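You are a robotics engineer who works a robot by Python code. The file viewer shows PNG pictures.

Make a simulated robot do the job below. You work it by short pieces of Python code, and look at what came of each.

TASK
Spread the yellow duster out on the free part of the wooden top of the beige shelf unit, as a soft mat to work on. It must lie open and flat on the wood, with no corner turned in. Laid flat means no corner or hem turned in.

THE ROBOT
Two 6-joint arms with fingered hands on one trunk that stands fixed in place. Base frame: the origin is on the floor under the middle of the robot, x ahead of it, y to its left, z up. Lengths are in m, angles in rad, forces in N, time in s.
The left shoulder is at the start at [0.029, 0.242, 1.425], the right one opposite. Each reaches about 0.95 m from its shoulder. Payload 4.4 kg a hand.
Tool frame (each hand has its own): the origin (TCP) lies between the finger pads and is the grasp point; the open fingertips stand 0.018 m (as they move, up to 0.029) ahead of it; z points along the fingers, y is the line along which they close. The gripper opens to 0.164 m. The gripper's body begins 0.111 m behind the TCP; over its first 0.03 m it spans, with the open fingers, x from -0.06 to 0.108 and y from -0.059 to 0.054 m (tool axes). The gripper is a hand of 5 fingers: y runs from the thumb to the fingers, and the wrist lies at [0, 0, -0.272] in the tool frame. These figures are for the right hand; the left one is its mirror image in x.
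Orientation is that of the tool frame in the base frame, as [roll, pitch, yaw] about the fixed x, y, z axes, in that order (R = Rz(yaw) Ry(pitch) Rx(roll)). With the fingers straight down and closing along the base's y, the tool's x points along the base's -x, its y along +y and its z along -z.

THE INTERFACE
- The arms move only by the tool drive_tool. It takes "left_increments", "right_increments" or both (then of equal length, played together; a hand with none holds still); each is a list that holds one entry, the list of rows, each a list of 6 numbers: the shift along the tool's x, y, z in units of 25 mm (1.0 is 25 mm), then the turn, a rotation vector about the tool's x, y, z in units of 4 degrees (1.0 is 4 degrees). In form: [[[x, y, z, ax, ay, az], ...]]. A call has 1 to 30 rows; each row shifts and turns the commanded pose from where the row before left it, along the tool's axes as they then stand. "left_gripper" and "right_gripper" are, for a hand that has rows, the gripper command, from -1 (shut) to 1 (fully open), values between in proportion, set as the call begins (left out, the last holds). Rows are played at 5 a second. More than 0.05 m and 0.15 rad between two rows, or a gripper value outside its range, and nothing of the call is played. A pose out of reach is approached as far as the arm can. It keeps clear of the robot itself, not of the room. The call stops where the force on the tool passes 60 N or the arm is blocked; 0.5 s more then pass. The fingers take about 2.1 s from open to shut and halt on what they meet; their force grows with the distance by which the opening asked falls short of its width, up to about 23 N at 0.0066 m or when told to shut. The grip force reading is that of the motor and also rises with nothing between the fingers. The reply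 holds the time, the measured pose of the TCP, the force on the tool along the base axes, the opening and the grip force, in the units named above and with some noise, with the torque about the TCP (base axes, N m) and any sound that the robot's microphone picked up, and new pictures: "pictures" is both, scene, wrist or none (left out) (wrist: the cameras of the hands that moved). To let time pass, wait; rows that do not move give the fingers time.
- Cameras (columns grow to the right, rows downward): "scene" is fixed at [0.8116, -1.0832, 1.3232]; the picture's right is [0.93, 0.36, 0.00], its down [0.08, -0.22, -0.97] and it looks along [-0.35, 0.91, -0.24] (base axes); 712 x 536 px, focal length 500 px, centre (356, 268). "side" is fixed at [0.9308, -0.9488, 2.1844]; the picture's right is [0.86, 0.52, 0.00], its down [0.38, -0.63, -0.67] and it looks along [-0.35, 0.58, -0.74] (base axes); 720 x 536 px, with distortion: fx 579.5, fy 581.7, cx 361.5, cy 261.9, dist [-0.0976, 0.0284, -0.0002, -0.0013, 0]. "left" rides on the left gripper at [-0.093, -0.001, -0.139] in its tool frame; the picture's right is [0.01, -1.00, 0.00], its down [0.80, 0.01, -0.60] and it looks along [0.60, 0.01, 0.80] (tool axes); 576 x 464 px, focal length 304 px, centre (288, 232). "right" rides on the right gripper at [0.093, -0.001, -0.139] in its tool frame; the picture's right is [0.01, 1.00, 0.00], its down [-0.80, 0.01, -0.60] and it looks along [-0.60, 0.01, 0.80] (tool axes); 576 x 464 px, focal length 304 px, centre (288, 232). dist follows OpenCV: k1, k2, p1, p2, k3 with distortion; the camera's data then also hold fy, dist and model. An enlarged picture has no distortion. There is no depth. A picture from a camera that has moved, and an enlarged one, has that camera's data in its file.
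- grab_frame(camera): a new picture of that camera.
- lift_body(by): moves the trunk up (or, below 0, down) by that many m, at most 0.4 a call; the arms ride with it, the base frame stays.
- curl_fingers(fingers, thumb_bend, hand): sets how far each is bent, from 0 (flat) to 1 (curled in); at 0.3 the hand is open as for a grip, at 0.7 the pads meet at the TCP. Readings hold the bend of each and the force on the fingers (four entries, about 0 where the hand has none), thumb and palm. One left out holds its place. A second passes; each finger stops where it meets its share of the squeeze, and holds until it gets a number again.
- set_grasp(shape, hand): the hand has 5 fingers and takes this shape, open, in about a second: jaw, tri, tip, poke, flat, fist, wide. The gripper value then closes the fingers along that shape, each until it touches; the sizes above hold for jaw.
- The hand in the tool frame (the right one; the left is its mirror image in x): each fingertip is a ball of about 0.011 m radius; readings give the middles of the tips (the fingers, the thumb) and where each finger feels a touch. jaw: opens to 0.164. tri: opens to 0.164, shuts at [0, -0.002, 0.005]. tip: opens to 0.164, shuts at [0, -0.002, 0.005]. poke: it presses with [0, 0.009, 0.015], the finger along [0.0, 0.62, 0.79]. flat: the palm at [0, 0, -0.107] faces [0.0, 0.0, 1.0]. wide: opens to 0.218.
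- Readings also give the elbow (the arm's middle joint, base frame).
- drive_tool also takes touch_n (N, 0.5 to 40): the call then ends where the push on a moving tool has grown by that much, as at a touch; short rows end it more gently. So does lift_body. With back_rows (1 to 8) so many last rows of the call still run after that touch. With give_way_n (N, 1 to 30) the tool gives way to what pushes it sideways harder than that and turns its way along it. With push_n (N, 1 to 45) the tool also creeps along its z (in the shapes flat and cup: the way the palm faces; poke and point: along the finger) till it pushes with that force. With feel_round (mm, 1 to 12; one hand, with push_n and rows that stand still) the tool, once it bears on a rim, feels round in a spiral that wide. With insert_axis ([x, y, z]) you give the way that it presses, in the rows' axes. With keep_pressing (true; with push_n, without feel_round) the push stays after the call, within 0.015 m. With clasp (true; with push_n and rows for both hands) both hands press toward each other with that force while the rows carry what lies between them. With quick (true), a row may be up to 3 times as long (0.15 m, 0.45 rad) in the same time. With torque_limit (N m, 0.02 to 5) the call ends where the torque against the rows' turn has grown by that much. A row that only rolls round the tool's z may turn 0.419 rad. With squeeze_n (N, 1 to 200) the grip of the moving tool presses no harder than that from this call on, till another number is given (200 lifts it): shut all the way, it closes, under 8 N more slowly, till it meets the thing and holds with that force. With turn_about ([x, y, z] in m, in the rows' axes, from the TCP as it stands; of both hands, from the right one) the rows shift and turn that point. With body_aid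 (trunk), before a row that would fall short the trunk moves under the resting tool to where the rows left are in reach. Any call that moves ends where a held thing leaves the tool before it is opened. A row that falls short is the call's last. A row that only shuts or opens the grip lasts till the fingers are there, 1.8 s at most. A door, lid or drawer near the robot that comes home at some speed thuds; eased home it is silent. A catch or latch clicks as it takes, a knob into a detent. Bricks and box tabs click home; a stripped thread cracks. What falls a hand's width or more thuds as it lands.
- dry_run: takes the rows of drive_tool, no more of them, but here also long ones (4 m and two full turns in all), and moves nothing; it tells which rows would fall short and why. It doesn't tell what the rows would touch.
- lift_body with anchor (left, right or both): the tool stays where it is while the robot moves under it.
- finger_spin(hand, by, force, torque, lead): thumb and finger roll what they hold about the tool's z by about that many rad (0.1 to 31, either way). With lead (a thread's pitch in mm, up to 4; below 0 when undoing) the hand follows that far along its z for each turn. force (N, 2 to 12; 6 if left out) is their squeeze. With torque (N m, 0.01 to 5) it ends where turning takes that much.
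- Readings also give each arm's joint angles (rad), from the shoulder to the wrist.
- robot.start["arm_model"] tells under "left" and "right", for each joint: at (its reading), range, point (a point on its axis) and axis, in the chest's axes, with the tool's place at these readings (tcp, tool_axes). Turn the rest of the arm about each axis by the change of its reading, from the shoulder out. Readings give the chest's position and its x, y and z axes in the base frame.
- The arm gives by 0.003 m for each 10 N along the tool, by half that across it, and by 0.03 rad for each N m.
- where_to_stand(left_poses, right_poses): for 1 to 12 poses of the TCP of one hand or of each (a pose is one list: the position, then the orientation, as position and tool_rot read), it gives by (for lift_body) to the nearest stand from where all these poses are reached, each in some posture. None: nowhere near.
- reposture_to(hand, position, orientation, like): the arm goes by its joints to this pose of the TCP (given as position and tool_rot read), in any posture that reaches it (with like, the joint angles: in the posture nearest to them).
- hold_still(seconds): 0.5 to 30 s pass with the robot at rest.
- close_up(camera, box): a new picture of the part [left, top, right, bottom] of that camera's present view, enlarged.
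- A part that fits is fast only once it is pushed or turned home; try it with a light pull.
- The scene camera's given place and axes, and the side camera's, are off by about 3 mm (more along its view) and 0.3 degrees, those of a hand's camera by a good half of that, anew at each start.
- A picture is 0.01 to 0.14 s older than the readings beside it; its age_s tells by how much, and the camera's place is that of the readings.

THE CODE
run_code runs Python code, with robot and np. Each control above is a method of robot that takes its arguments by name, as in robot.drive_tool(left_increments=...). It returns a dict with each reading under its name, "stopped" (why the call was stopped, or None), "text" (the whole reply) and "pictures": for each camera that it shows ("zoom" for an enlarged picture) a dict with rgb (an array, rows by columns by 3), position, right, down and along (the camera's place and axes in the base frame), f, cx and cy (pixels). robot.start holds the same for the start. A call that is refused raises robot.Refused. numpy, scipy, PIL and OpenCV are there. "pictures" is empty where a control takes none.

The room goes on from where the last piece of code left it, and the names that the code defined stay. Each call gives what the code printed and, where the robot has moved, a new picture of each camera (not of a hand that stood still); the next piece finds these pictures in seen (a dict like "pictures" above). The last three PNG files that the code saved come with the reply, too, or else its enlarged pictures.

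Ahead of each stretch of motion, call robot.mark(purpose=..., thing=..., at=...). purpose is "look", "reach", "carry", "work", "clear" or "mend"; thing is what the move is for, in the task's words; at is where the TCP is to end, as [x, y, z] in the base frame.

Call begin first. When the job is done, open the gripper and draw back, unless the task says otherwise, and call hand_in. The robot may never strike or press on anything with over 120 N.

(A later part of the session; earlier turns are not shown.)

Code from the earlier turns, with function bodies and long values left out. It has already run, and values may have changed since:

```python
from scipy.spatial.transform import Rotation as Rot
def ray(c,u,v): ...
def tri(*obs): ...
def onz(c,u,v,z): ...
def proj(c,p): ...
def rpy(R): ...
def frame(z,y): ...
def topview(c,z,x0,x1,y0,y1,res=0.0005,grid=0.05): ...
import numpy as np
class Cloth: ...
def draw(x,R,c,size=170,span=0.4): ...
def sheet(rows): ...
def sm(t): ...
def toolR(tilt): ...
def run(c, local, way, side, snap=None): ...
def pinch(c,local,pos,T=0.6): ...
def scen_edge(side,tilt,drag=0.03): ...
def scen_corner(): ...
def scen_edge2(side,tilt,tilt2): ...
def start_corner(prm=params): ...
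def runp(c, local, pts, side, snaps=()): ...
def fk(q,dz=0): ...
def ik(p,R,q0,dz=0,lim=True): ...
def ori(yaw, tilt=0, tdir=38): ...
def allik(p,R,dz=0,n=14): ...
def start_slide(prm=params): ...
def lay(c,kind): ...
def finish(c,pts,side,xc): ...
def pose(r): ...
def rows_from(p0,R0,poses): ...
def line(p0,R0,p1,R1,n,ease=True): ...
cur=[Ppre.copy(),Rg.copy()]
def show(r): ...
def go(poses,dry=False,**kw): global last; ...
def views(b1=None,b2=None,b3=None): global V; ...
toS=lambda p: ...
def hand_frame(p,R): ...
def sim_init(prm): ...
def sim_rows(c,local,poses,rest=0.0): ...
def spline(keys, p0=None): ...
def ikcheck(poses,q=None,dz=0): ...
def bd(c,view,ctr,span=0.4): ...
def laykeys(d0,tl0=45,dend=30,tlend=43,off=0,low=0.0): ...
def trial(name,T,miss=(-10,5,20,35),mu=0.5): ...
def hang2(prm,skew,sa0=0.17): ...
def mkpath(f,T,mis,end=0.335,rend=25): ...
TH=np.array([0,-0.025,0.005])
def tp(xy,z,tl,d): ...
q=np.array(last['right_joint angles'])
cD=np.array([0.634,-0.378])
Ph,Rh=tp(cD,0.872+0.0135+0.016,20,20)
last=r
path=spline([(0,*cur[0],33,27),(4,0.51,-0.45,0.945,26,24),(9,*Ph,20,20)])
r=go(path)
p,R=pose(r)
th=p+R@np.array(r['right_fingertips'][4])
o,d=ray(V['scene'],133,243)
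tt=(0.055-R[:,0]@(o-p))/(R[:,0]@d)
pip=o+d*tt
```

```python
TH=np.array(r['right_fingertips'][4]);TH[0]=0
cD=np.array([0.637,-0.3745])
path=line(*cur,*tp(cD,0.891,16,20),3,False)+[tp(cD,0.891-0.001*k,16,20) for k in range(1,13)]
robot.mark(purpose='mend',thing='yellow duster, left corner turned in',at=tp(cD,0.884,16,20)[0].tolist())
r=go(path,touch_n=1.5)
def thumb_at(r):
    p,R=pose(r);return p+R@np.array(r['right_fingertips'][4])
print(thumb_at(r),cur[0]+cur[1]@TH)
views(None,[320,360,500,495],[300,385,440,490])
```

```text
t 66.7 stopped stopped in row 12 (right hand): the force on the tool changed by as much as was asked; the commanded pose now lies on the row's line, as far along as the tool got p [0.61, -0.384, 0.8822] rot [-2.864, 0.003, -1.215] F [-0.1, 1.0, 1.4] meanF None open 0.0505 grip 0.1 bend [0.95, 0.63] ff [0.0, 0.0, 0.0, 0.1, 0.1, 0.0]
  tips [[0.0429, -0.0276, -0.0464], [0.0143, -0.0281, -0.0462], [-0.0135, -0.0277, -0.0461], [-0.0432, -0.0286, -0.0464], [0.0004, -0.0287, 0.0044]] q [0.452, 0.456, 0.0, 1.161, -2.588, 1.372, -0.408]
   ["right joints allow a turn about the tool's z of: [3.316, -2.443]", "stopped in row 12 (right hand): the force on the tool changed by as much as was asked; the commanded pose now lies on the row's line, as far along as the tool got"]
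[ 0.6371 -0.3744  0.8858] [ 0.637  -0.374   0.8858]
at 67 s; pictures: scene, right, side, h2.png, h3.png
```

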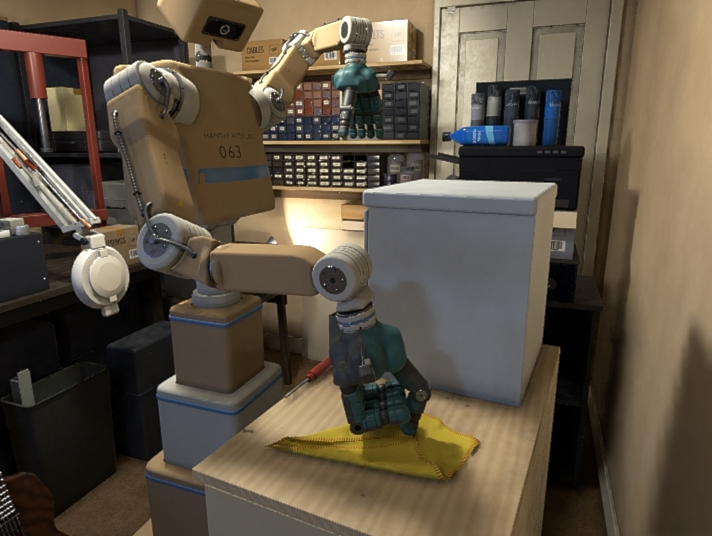

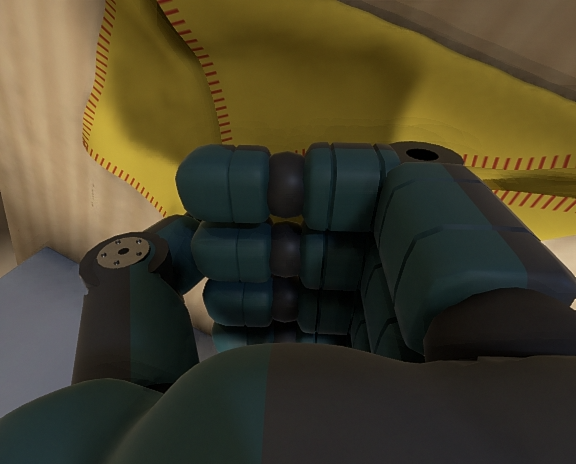

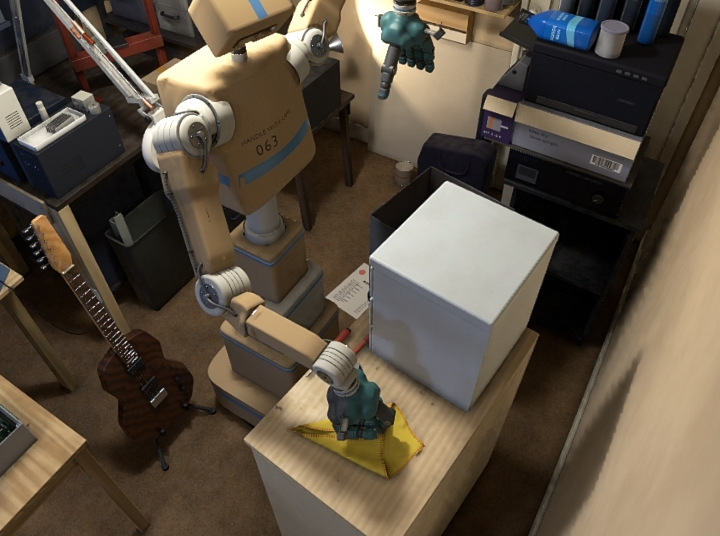

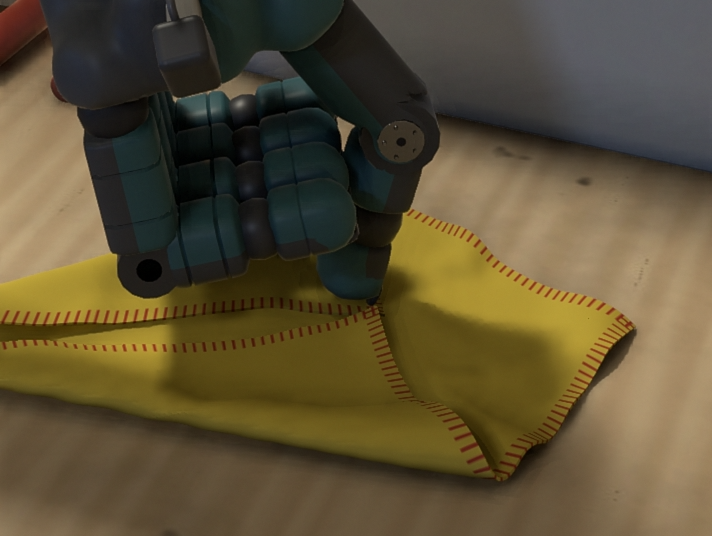

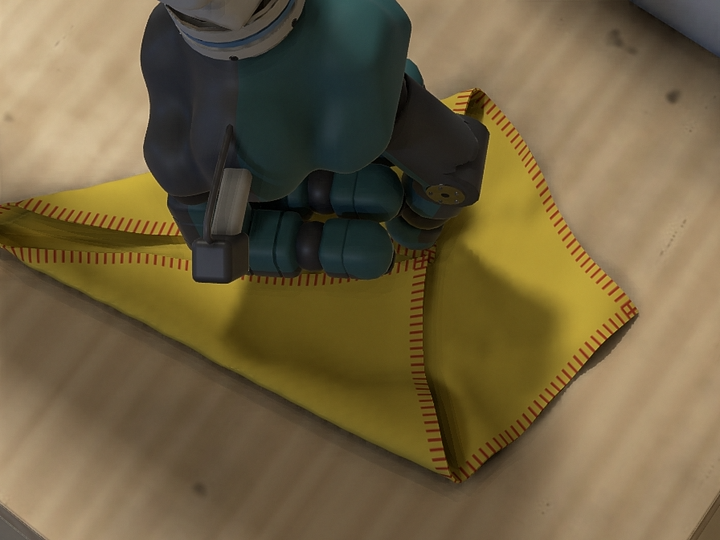

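```python
uD=np.array([np.cos(np.radians(133)),np.sin(np.radians(133))]);zc=0.8856
robot.mark(purpose='mend',thing='yellow duster, left corner turned in',at=tp(cD+uD*0.13,zc,16,22)[0].tolist())
r=go([tp(cD+uD*s,zc,16,20) for s in (0.004,0.012,0.022,0.031,0.035)])
print(thumb_at(r))
views(None,[320,360,500,495],[300,385,440,490])
```

```text
t 68.0 stopped None p [0.5872, -0.358, 0.8808] rot [-2.864, -0.007, -1.224] F [-0.6, -0.6, 0.5] meanF None open 0.0505 grip 0.0 bend [0.95, 0.63] ff [0.0, 0.1, 0.1, 0.1, 0.0, 0.1]
  tips [[0.0429, -0.0276, -0.0464], [0.0143, -0.0281, -0.0462], [-0.0135, -0.0277, -0.0461], [-0.0432, -0.0286, -0.0464], [0.0004, -0.0287, 0.0044]] q [0.372, 0.414, 0.0, 1.316, -2.648, 1.424, -0.34]
   ["right joints allow a turn about the tool's z of: [3.316, -2.618]"]
[ 0.6144 -0.3486  0.8844]
at 68 s; pictures: scene, right, side, h2.png, h3.png
```

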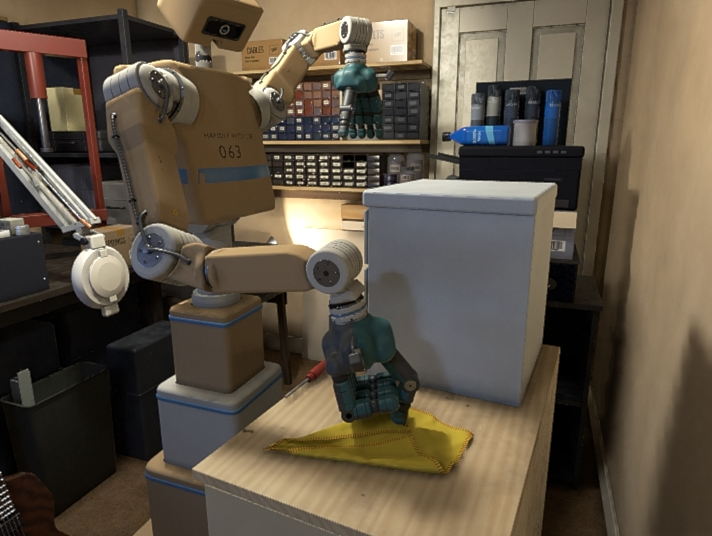

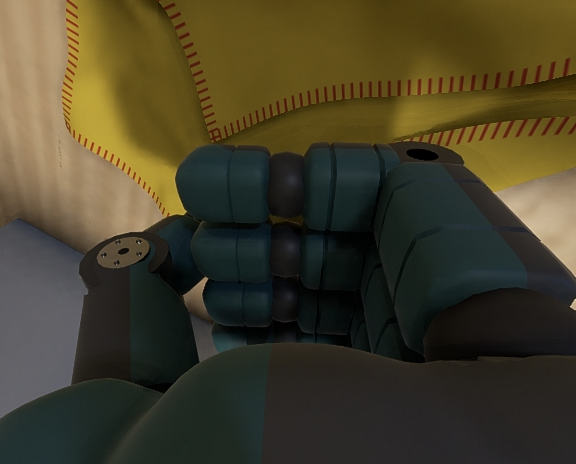

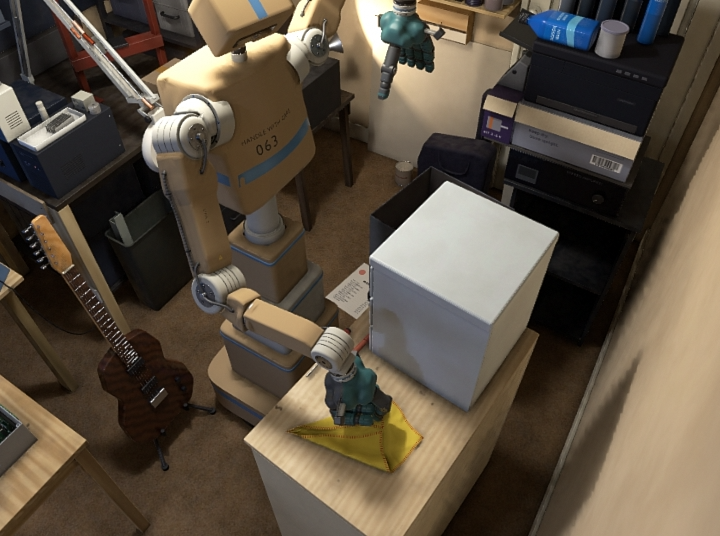

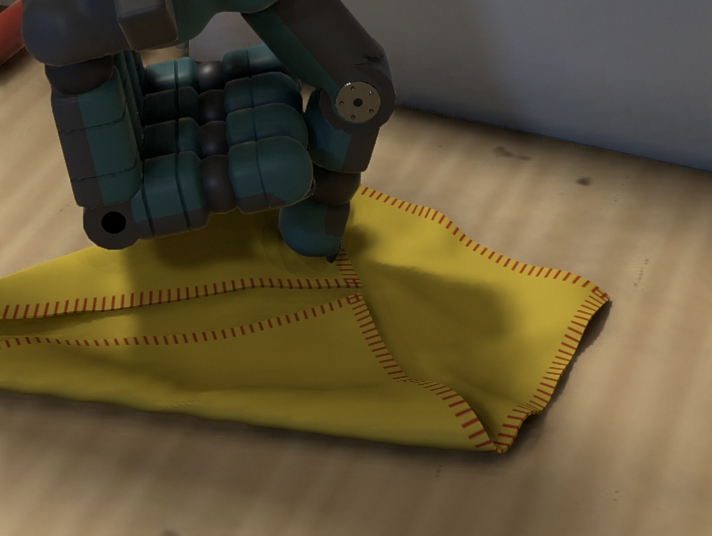

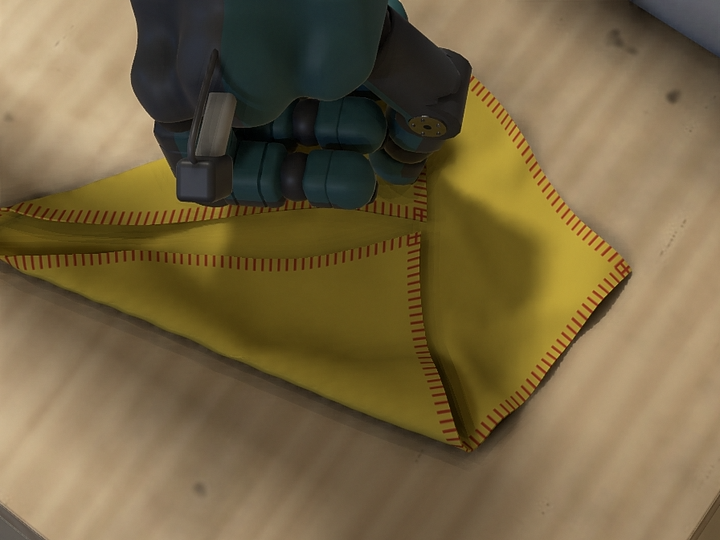

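```python
def top(name='t.png',z=0.870):
    a=robot.close_up(camera='side',box=[262,345,462,525])['pictures']['zoom']
    topview(a,z,0.38,0.84,-0.63,-0.19,res=0.00055).save(name);return a
top()
topview(seen['right'],0.871,0.42,0.80,-0.55,-0.25,res=0.0005).save('t2.png')
```

```text
at 68 s; pictures: t.png, t2.png
```

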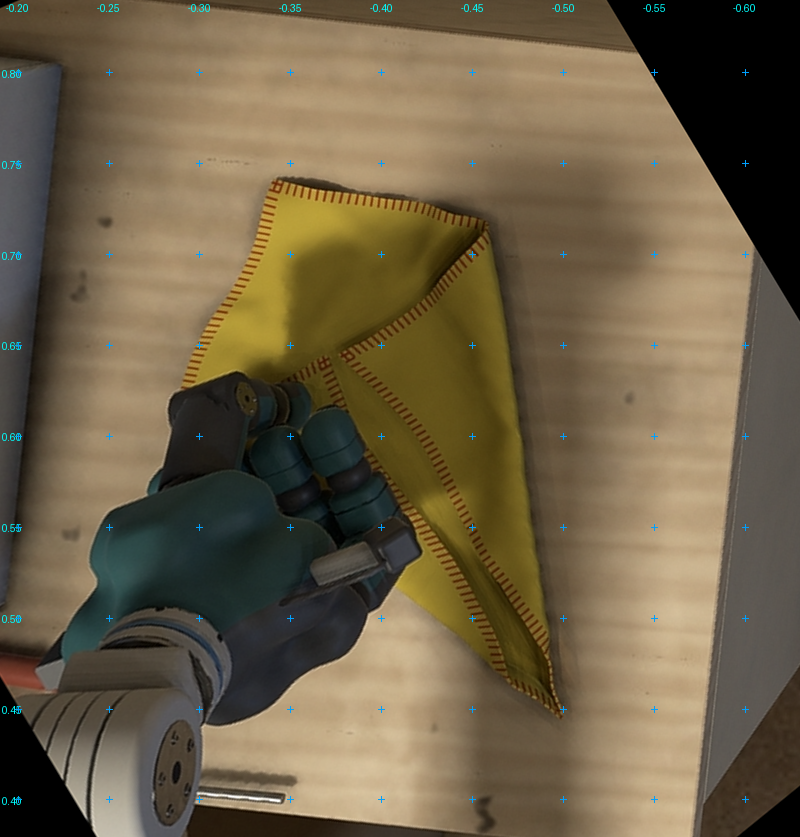

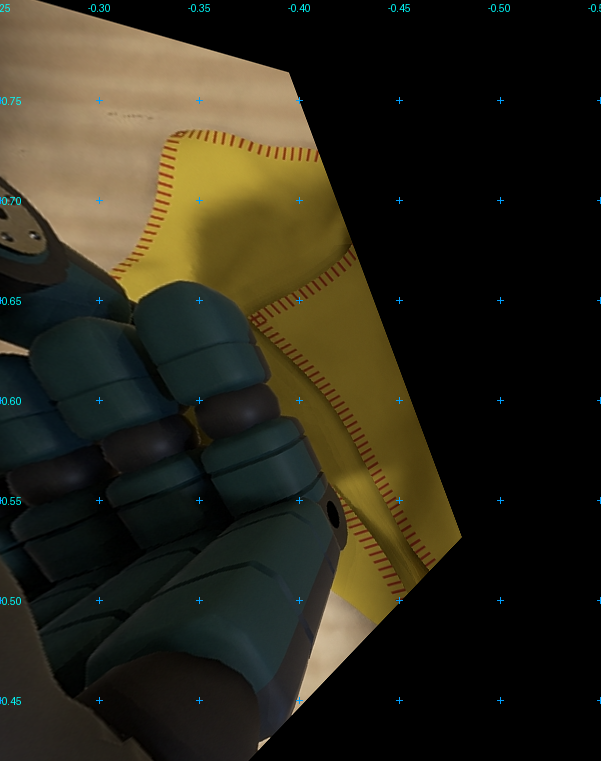

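```python
r=robot.hold_still(seconds=1.0);show(r);print(thumb_at(r),cur[0]+cur[1]@TH)
views([150,40,450,200],[350,385,440,455],[345,395,415,450])
```

```text
t 69.0 stopped None p [0.5875, -0.358, 0.881] rot [-2.864, -0.005, -1.223] F [0.0, 0.2, 0.3] meanF [-0.11, 0.0, 0.37] open 0.0506 grip 0.0 bend [0.95, 0.63] ff [0.1, 0.0, 0.0, 0.1, 0.1, 0.1]
  tips [[0.0429, -0.0276, -0.0464], [0.0143, -0.0281, -0.0462], [-0.0135, -0.0277, -0.0461], [-0.0432, -0.0286, -0.0464], [0.0004, -0.0287, 0.0044]] q [0.374, 0.414, 0.0, 1.316, -2.646, 1.424, -0.34]
[ 0.6147 -0.3485  0.8846] [ 0.6131 -0.3489  0.8856]
at 69 s; pictures: scene, side, h1.png, h2.png, h3.png
```

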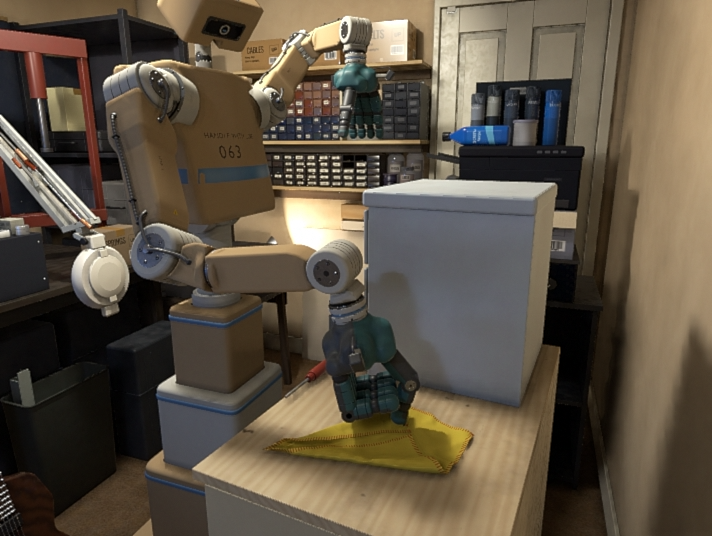

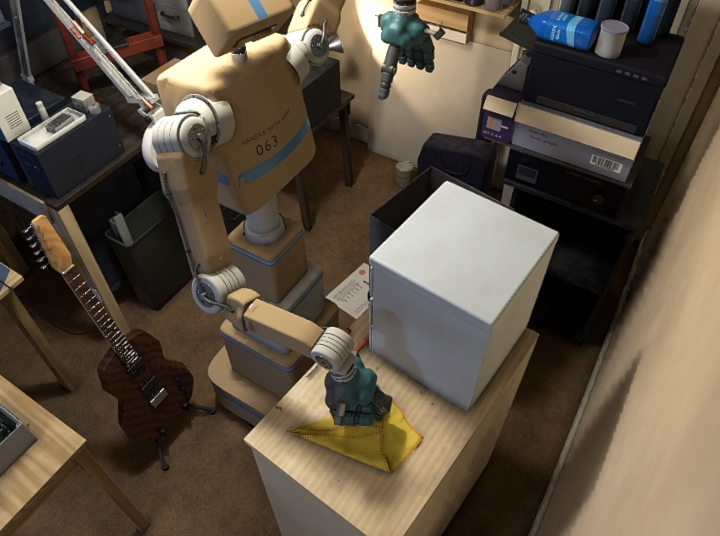

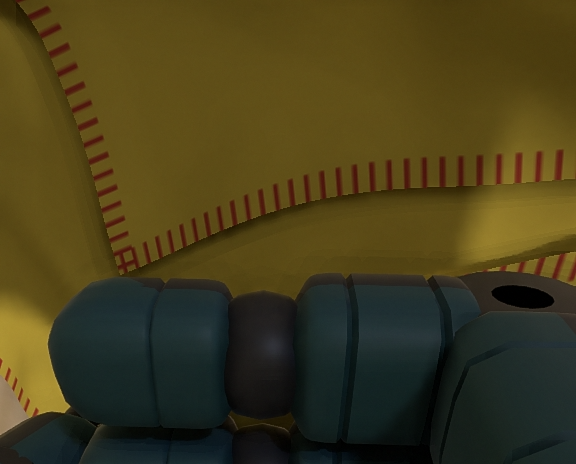

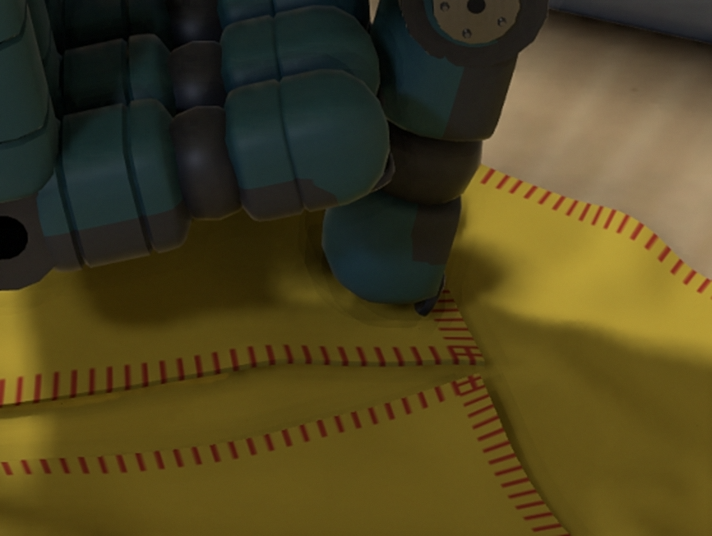

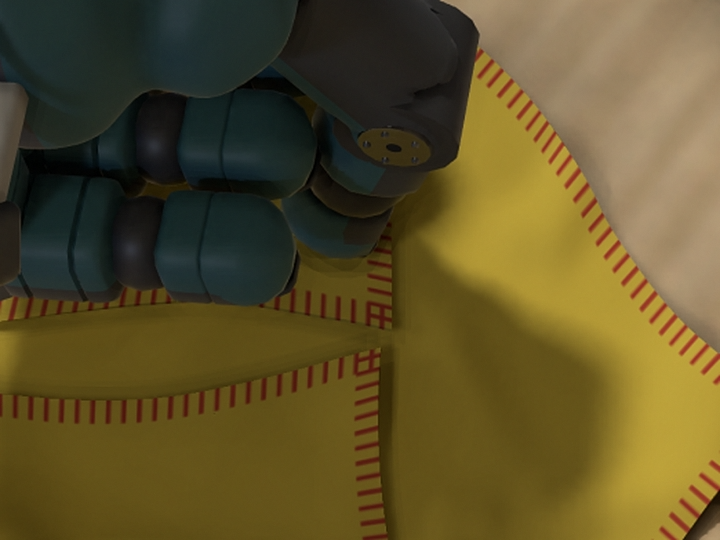

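```python
r=go([tp(cD+uD*s,zc,16,20) for s in (0.038,0.045,0.053,0.060,0.063)])
print(thumb_at(r))
views(None,[320,360,500,495],None);top()
```

```text
t 70.3 stopped None p [0.5681, -0.3401, 0.8818] rot [-2.862, -0.006, -1.226] F [0.5, -1.0, 0.1] meanF None open 0.0506 grip 0.0 bend [0.95, 0.63] ff [0.0, 0.0, 0.0, 0.0, 0.0, 0.0]
  tips [[0.0429, -0.0276, -0.0464], [0.0143, -0.0281, -0.0462], [-0.0135, -0.0277, -0.0461], [-0.0432, -0.0286, -0.0464], [0.0004, -0.0287, 0.0044]] q [0.316, 0.377, 0.0, 1.421, -2.684, 1.461, -0.307]
   ["right joints allow a turn about the tool's z of: [3.316, -2.618]"]
[ 0.5953 -0.3307  0.8855]
at 70 s; pictures: scene, right, side, h2.png, t.png
```

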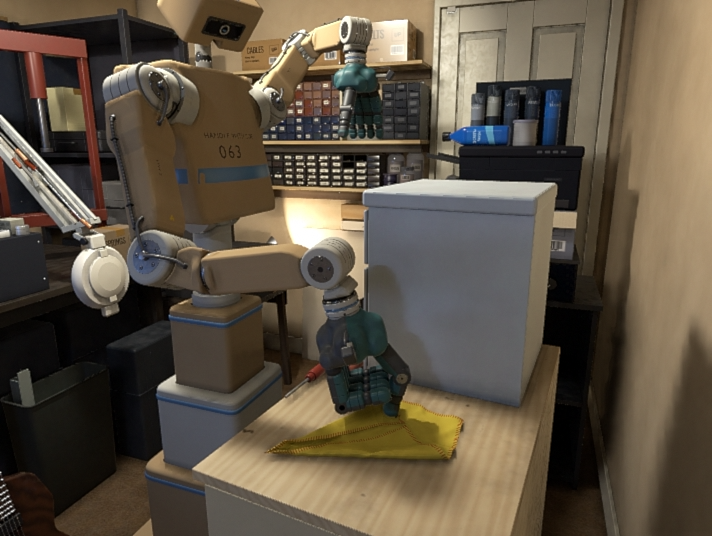

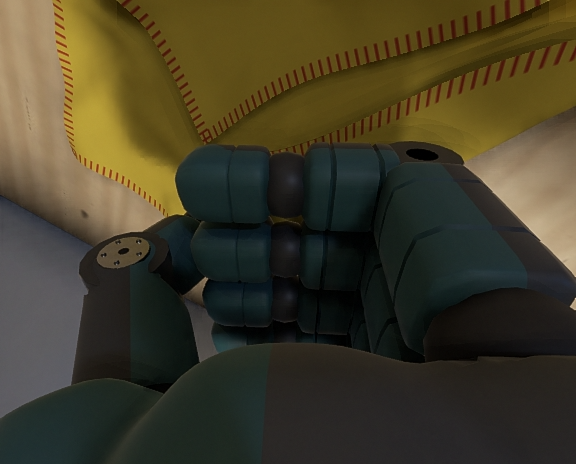

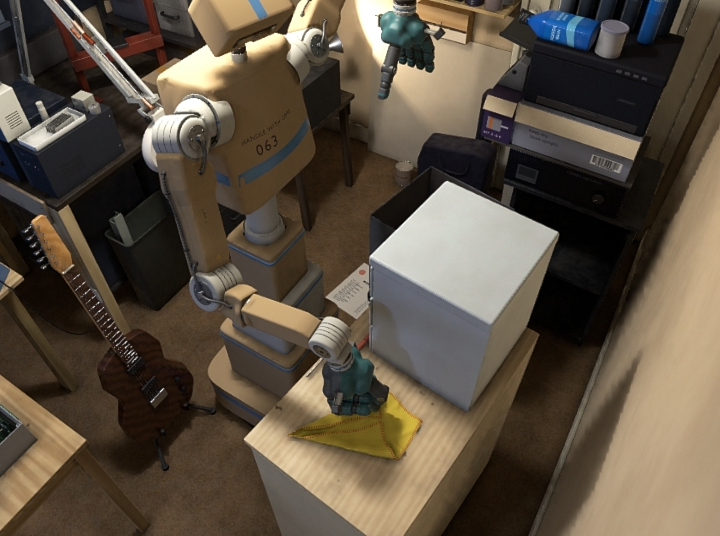

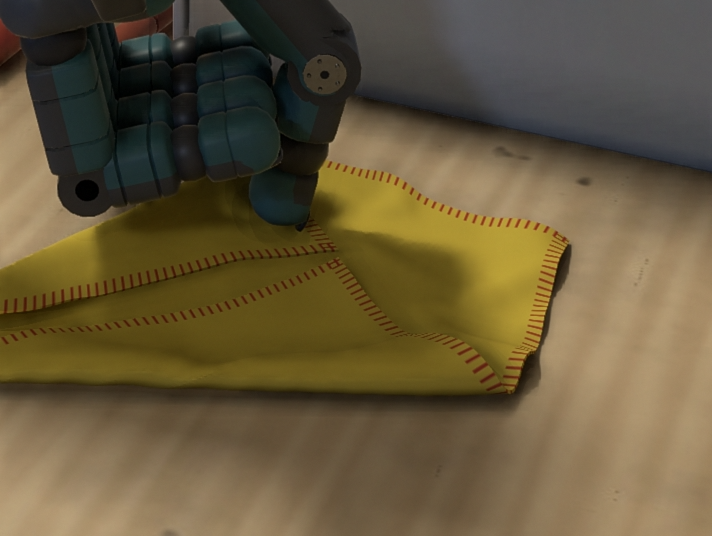

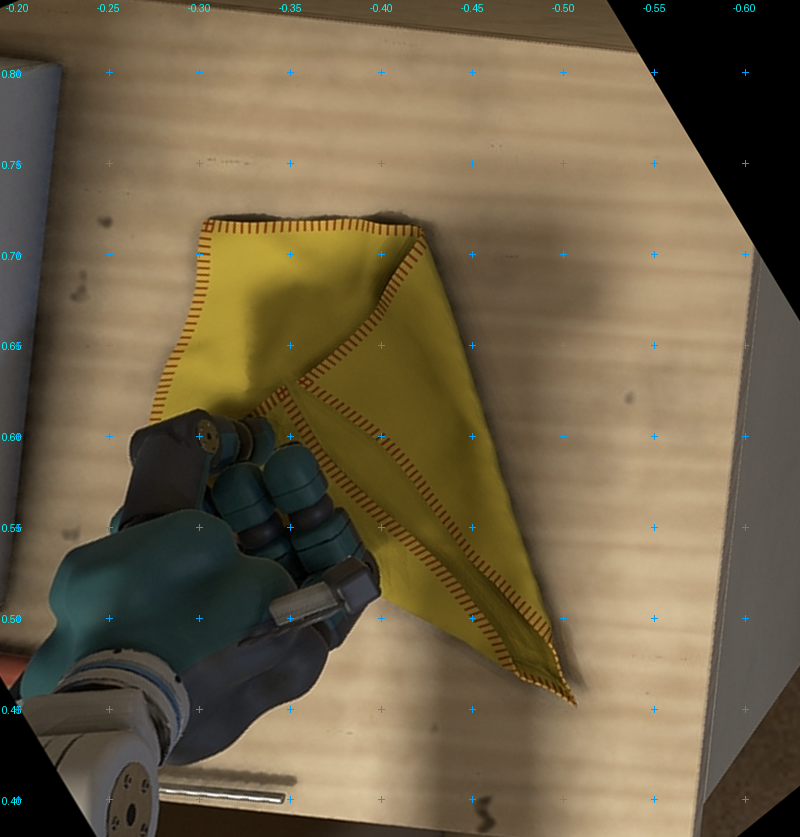

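```python
def oriv(yaw,tilt=0,tdir=20): return ori(yaw,tilt,tdir)
Pm=np.array([0.616,-0.3545,0.925]);Rv=oriv(124)
p0,R0=cur[0].copy(),cur[1].copy();n=12;w=Rot.from_matrix(R0.T@Rv).as_rotvec();path=[]
for k in range(1,n+1):
    a=k/n;b=0.5*a+0.5*sm(a);b=max(0,(b-0.05)/0.95);zz=1-(1-a)**3
    path.append((np.r_[p0[:2]+(Pm[:2]-p0[:2])*b,p0[2]+(Pm[2]-p0[2])*zz],R0@Rot.from_rotvec(w*b).as_matrix()))
ikcheck(path+[(np.array([0.616,-0.3545,0.885]),Rv),(np.array([0.585,-0.38,0.885]),Rv)])
d=robot.dry_run(right_increments=[rows_from(*cur,path)]);print(d['text'])
if 'every row is in reach' in d['text']:
    robot.mark(purpose='mend',thing='yellow duster, both side corners turned in',at=Pm.tolist())
    r=go(path)
    r=robot.set_grasp(shape='tip',hand='right');last=r;show(r)
    views([120,40,460,314],[300,340,520,505],None);top()
```

```text
max err 0.0 min [ 0.33  0.35  0.    0.79 -2.81  1.48 -0.3 ] max [ 0.73  0.39  0.    1.42 -2.67  1.66  0.96] max step 0.18
every row is in reach
right fingertips at the last pose, as now bent (base frame): [[0.596, -0.401, 0.97], [0.62, -0.385, 0.97], [0.644, -0.37, 0.97], [0.668, -0.354, 0.97], [0.633, -0.378, 0.92]]
t 73.3 stopped None p [0.6168, -0.3554, 0.9249] rot [-3.138, -0.001, -2.551] F [0.0, -0.4, -0.2] meanF None open 0.0506 grip 0.0 bend [0.95, 0.63] ff [0.0, 0.0, 0.0, 0.0, 0.1, 0.0]
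  tips [[0.0429, -0.0276, -0.0464], [0.0143, -0.0281, -0.0462], [-0.0135, -0.0277, -0.0461], [-0.0432, -0.0286, -0.0464], [0.0004, -0.0287, 0.0044]] q [0.696, 0.375, 0.0, 0.967, -2.786, 1.665, 0.967]
   ["right joints allow a turn about the tool's z of: [1.92, -3.84]"]
t 74.2 stopped None p [0.6168, -0.355, 0.9247] rot [-3.138, -0.003, -2.551] F [-0.9, -0.5, -0.7] meanF None open 0.162 grip 0.0 bend [0.35, 0.3] ff [0.0, 0.0, 0.0, 0.1, 0.0, 0.1]
  tips [[0.0433, 0.0828, 0.0096], [0.0141, 0.0832, 0.01], [-0.0145, 0.083, 0.0101], [-0.0434, 0.0836, 0.0101], [0.001, -0.0918, 0.0048]] q [0.696, 0.374, 0.0, 0.967, -2.786, 1.665, 0.965]
at 74 s; pictures: scene, right, side, h1.png, h2.png, t.png
```

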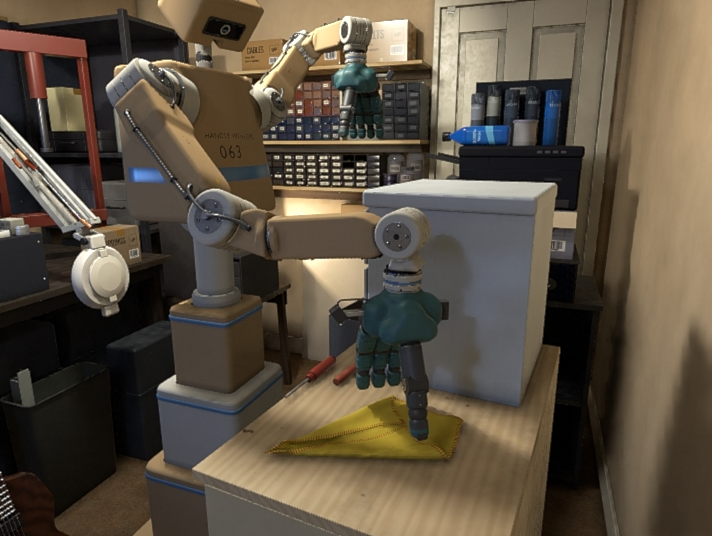

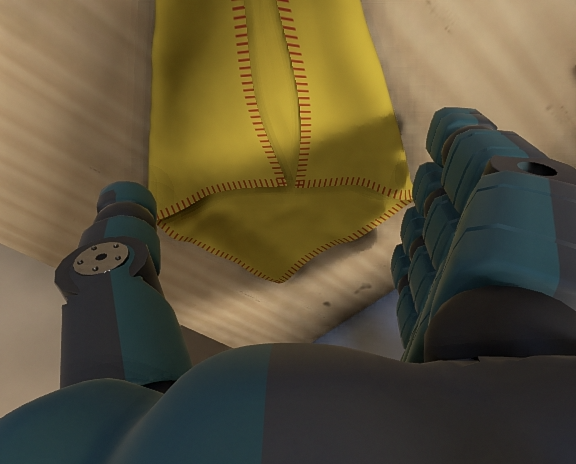

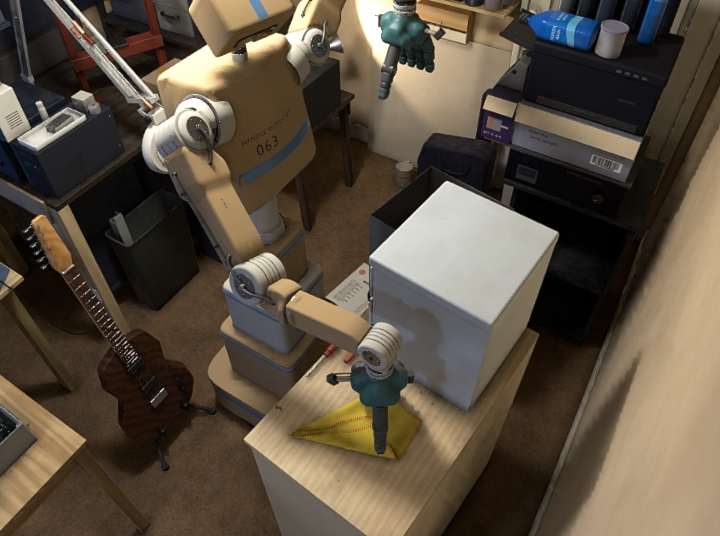

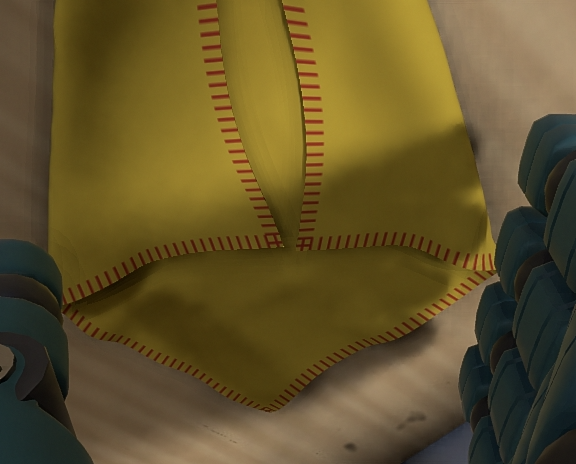

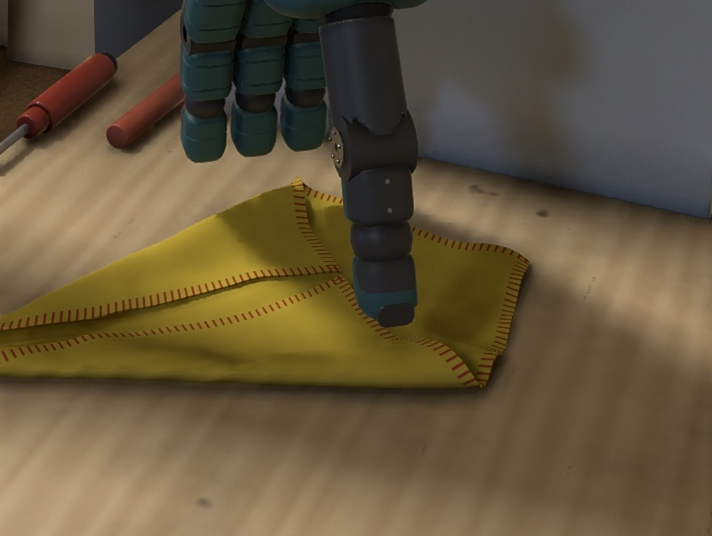

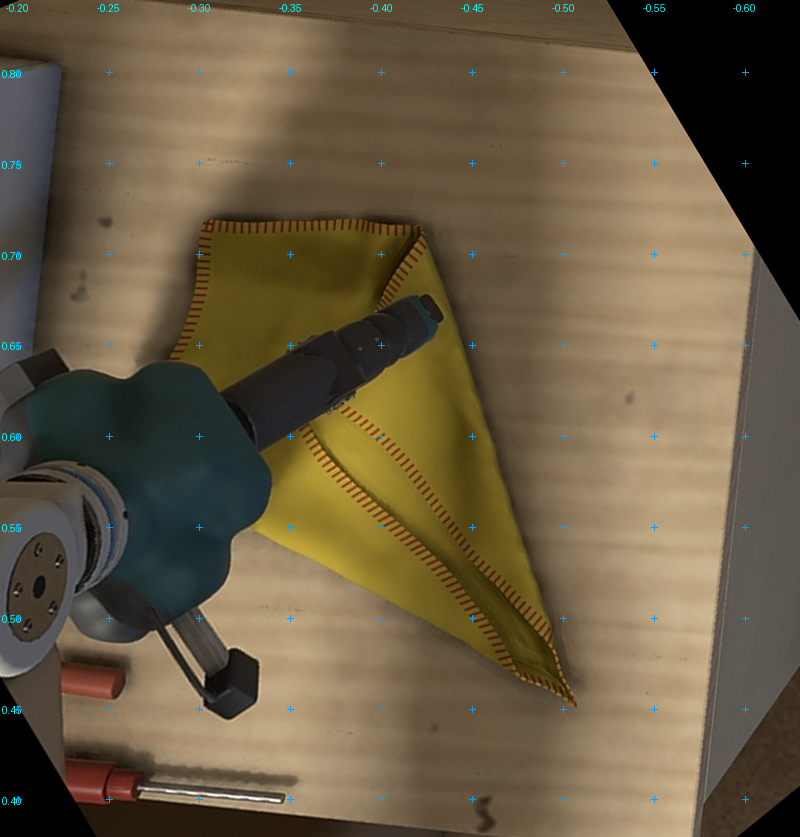

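```python
Hc=seen['right']
for n,(u,v) in dict(Bc=(287,187),Dc=(295,189),foldB=(157,222),foldD=(412,199),C=(279,283),Bhem=(247,100),Dhem=(301,100),Bhem0=(245,0),Dhem0=(277,0),Bf0=(157,0),Df0=(360,0)).items():print(n,onz(Hc,u,v,0.871))
topview(Hc,0.871,0.48,0.76,-0.50,-0.22,res=0.0004,grid=0.02).save('t.png')
r=go(line(*cur,np.array([0.615,-0.3555,0.915]),Rv,3),right_gripper=-0.73)
r=go(line(*cur,np.array([0.614,-0.356,0.905]),Rv,4))
```

```text
Bc [ 0.627  -0.3506  0.871 ]
Dc [ 0.6251 -0.345   0.871 ]
foldB [ 0.7095 -0.416   0.871 ]
foldD [ 0.5831 -0.2701  0.871 ]
C [ 0.7115 -0.3013  0.871 ]
Bhem [ 0.5925 -0.4033  0.871 ]
Dhem [ 0.5742 -0.3768  0.871 ]
Bhem0 [ 0.5519 -0.428   0.871 ]
Dhem0 [ 0.5427 -0.4147  0.871 ]
Bf0 [ 0.5771 -0.4646  0.871 ]
Df0 [ 0.519  -0.3803  0.871 ]
t 75.3 stopped None p [0.6155, -0.356, 0.9117] rot [-3.138, -0.003, -2.551] F [0.4, 0.2, 0.9] meanF None open 0.1085 grip 0.0 bend [0.45, 0.42] ff [0.0, 0.1, 0.1, 0.0, 0.0, 0.0]
  tips [[0.043, 0.0614, 0.0074], [0.0136, 0.0626, 0.0066], [-0.0145, 0.062, 0.0072], [-0.043, 0.0619, 0.0071], [-0.0002, -0.07, 0.0038]] q [0.691, 0.368, 0.0, 0.944, -2.791, 1.639, 0.96]
   ["right joints allow a turn about the tool's z of: [1.92, -3.84]"]
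t 76.6 stopped None p [0.6145, -0.3579, 0.9039] rot [-3.138, -0.003, -2.551] F [0.5, -1.0, 0.1] meanF None open 0.027 grip 0.0 bend [0.64, 0.62] ff [0.0, 0.0, 0.0, 0.0, 0.1, 0.0]
  tips [[0.0424, 0.0233, 0.0073], [0.0142, 0.023, 0.0072], [-0.0138, 0.0236, 0.0072], [-0.043, 0.0228, 0.0072], [-0.0001, -0.0323, 0.0047]] q [0.688, 0.365, 0.0, 0.922, -2.794, 1.613, 0.953]
   ["right joints allow a turn about the tool's z of: [1.92, -3.84]"]
at 77 s; pictures: scene, right, side, t.png
```

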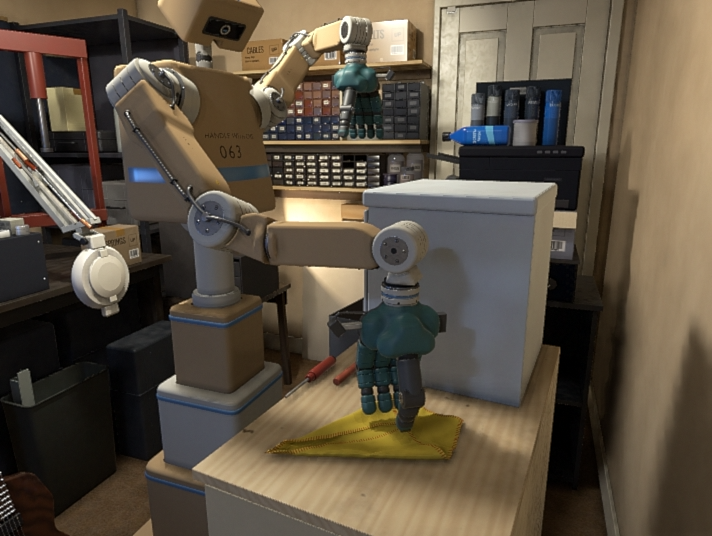

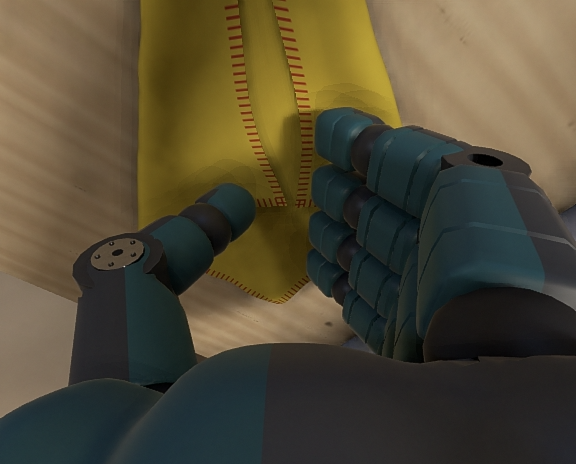

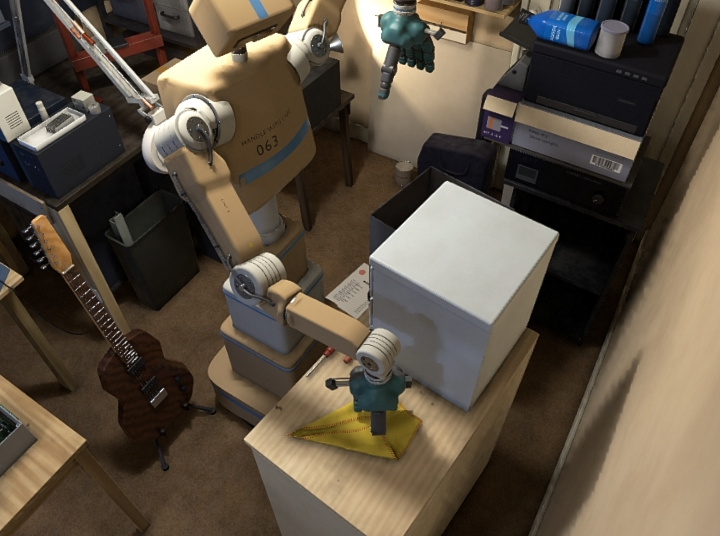

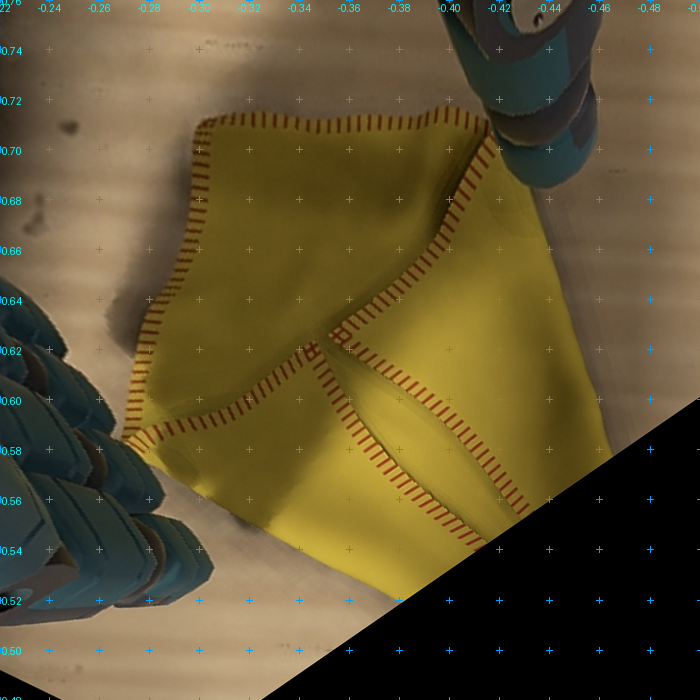

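```python
uA=np.array([np.cos(np.radians(216)),np.sin(np.radians(216)),0])
Pt=np.array([0.6145,-0.357,0.893])+uA*0.009+Rv[:,1]*0.002
robot.mark(purpose='mend',thing='yellow duster, both side corners turned in',at=(Pt-[0,0,0.005]).tolist())
r=go(line(*cur,Pt,Rv,3,False)+[(Pt-[0,0,0.001*k],Rv) for k in range(1,11)],touch_n=3.0)
r=go([(cur[0].copy(),cur[1].copy())]*4,push_n=6.0)
p,R=pose(r);print('M tool',R.T@np.array(r['right_moment']))
views([150,60,430,286],[300,340,520,505],None)
```

```text
t 78.7 stopped stopped in row 8 (right hand): the force on the tool changed by as much as was asked; the commanded pose now lies on the row's line, as far along as the tool got p [0.6079, -0.3618, 0.8884] rot [-3.136, -0.003, -2.551] F [0.3, -0.2, 0.2] meanF None open 0.0225 grip 0.1 bend [0.65, 0.65] ff [0.1, 0.0, 0.0, 0.1, 0.0, 0.1]
  tips [[0.043, 0.0221, 0.0068], [0.0135, 0.0228, 0.0065], [-0.0143, 0.0222, 0.0057], [-0.0428, 0.0221, 0.0059], [0.0, -0.0257, 0.003]] q [0.661, 0.365, 0.0, 0.922, -2.794, 1.588, 0.946]
   ["right joints allow a turn about the tool's z of: [1.92, -3.84]", "stopped in row 8 (right hand): the force on the tool changed by as much as was asked; the commanded pose now lies on the row's line, as far along as the tool got"]
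t 79.7 stopped None p [0.6075, -0.3608, 0.889] rot [-3.136, -0.002, -2.551] F [-0.2, -0.1, 5.4] meanF [-0.26, -0.9, 5.44] open 0.023 grip 0.0 bend [0.65, 0.64] ff [0.0, 0.0, 0.0, 0.0, 0.0, 0.1]
  tips [[0.043, 0.0221, 0.0068], [0.0135, 0.0228, 0.0065], [-0.0143, 0.0222, 0.0057], [-0.0428, 0.0221, 0.0059], [0.0, -0.0257, 0.003]] q [0.665, 0.363, 0.0, 0.913, -2.798, 1.581, 0.944]
   ["right joints allow a turn about the tool's z of: [1.92, -3.84]"]
M tool [ 0.0416 -0.0082  0.0101]
at 80 s; pictures: scene, right, side, h1.png, h2.png
```

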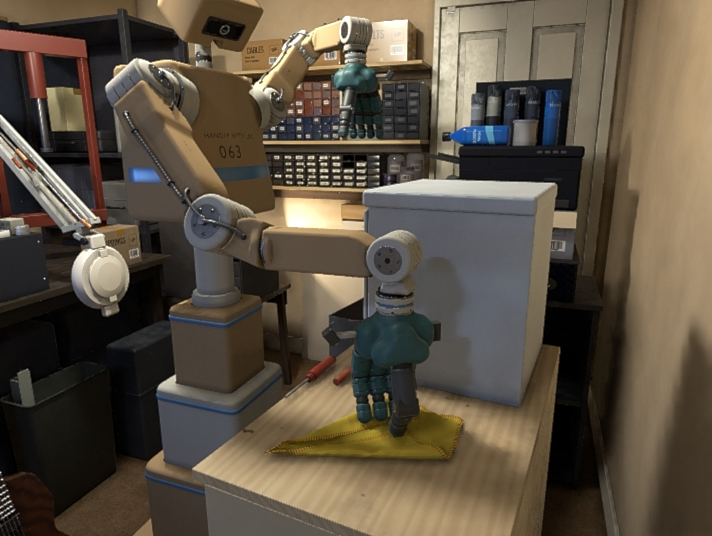

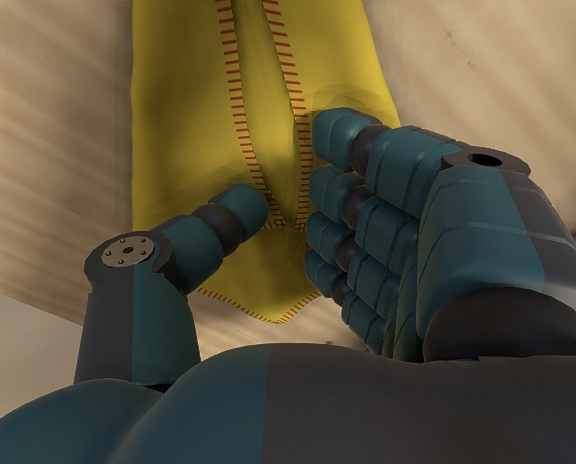

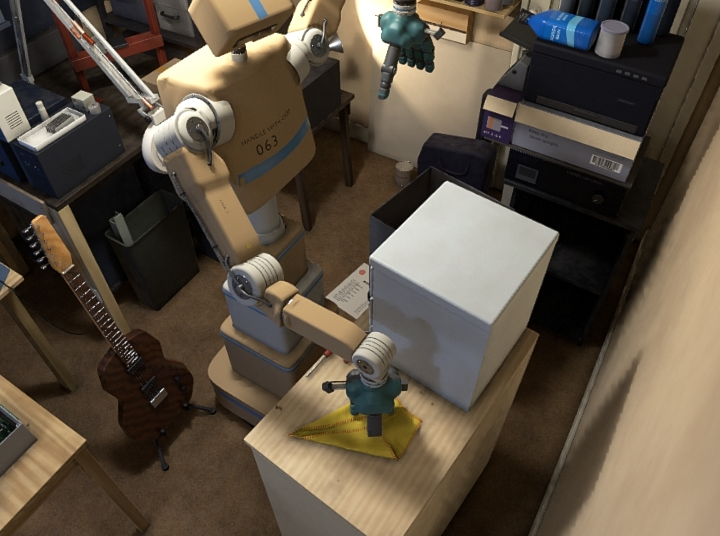

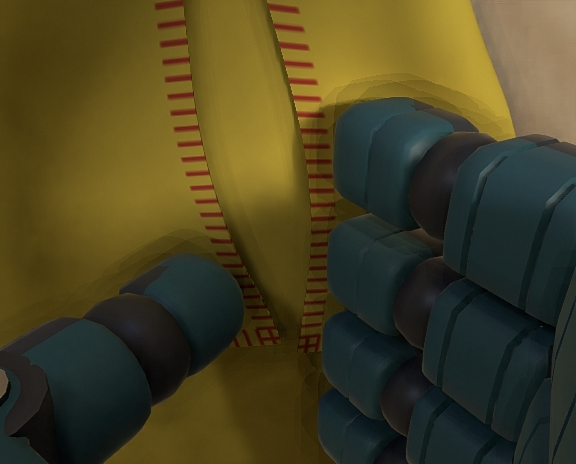

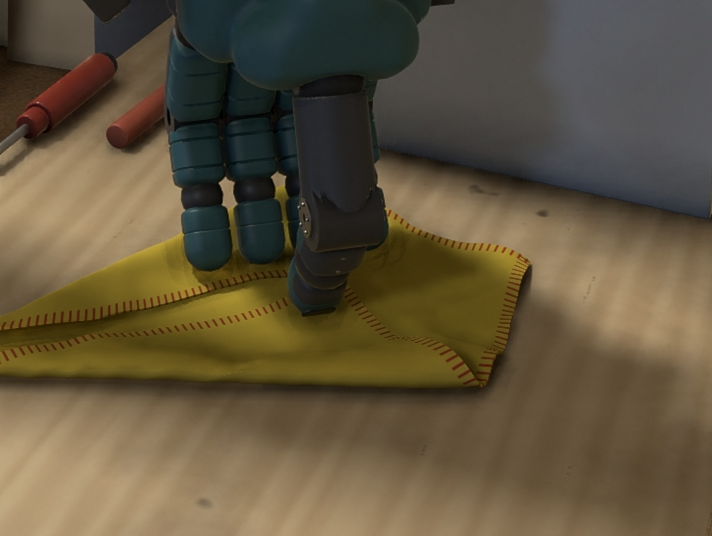

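```python
Ps=cur[0].copy();Rs=cur[1].copy()
robot.mark(purpose='mend',thing='yellow duster, both side corners turned in',at=(Ps+uA*0.026).tolist())
r=go([(Ps+uA*s,Rs) for s in (0.002,0.005,0.008,0.008)],push_n=5.5,right_gripper=-0.2)
p,R=pose(r);print('M tool',R.T@np.array(r['right_moment']))
views(None,[300,340,520,505],None);top()
```

```text
t 81.0 stopped None p [0.5998, -0.3649, 0.8875] rot [-3.14, -0.001, -2.55] F [-0.8, 1.0, 4.2] meanF None open 0.0563 grip 15.1 bend [0.56, 0.57] ff [0.0, 0.0, 0.1, 0.0, 0.0, 0.0]
  tips [[0.0431, 0.0405, 0.0055], [0.0144, 0.041, 0.0059], [-0.0143, 0.0414, 0.0071], [-0.0433, 0.0411, 0.0064], [0.0005, -0.0376, 0.0017]] q [0.644, 0.374, 0.0, 0.942, -2.782, 1.595, 0.942]
   ["right joints allow a turn about the tool's z of: [1.92, -3.84]"]
M tool [-0.1608 -0.0117 -0.0001]
at 82 s; pictures: scene, right, side, h2.png, t.png
```

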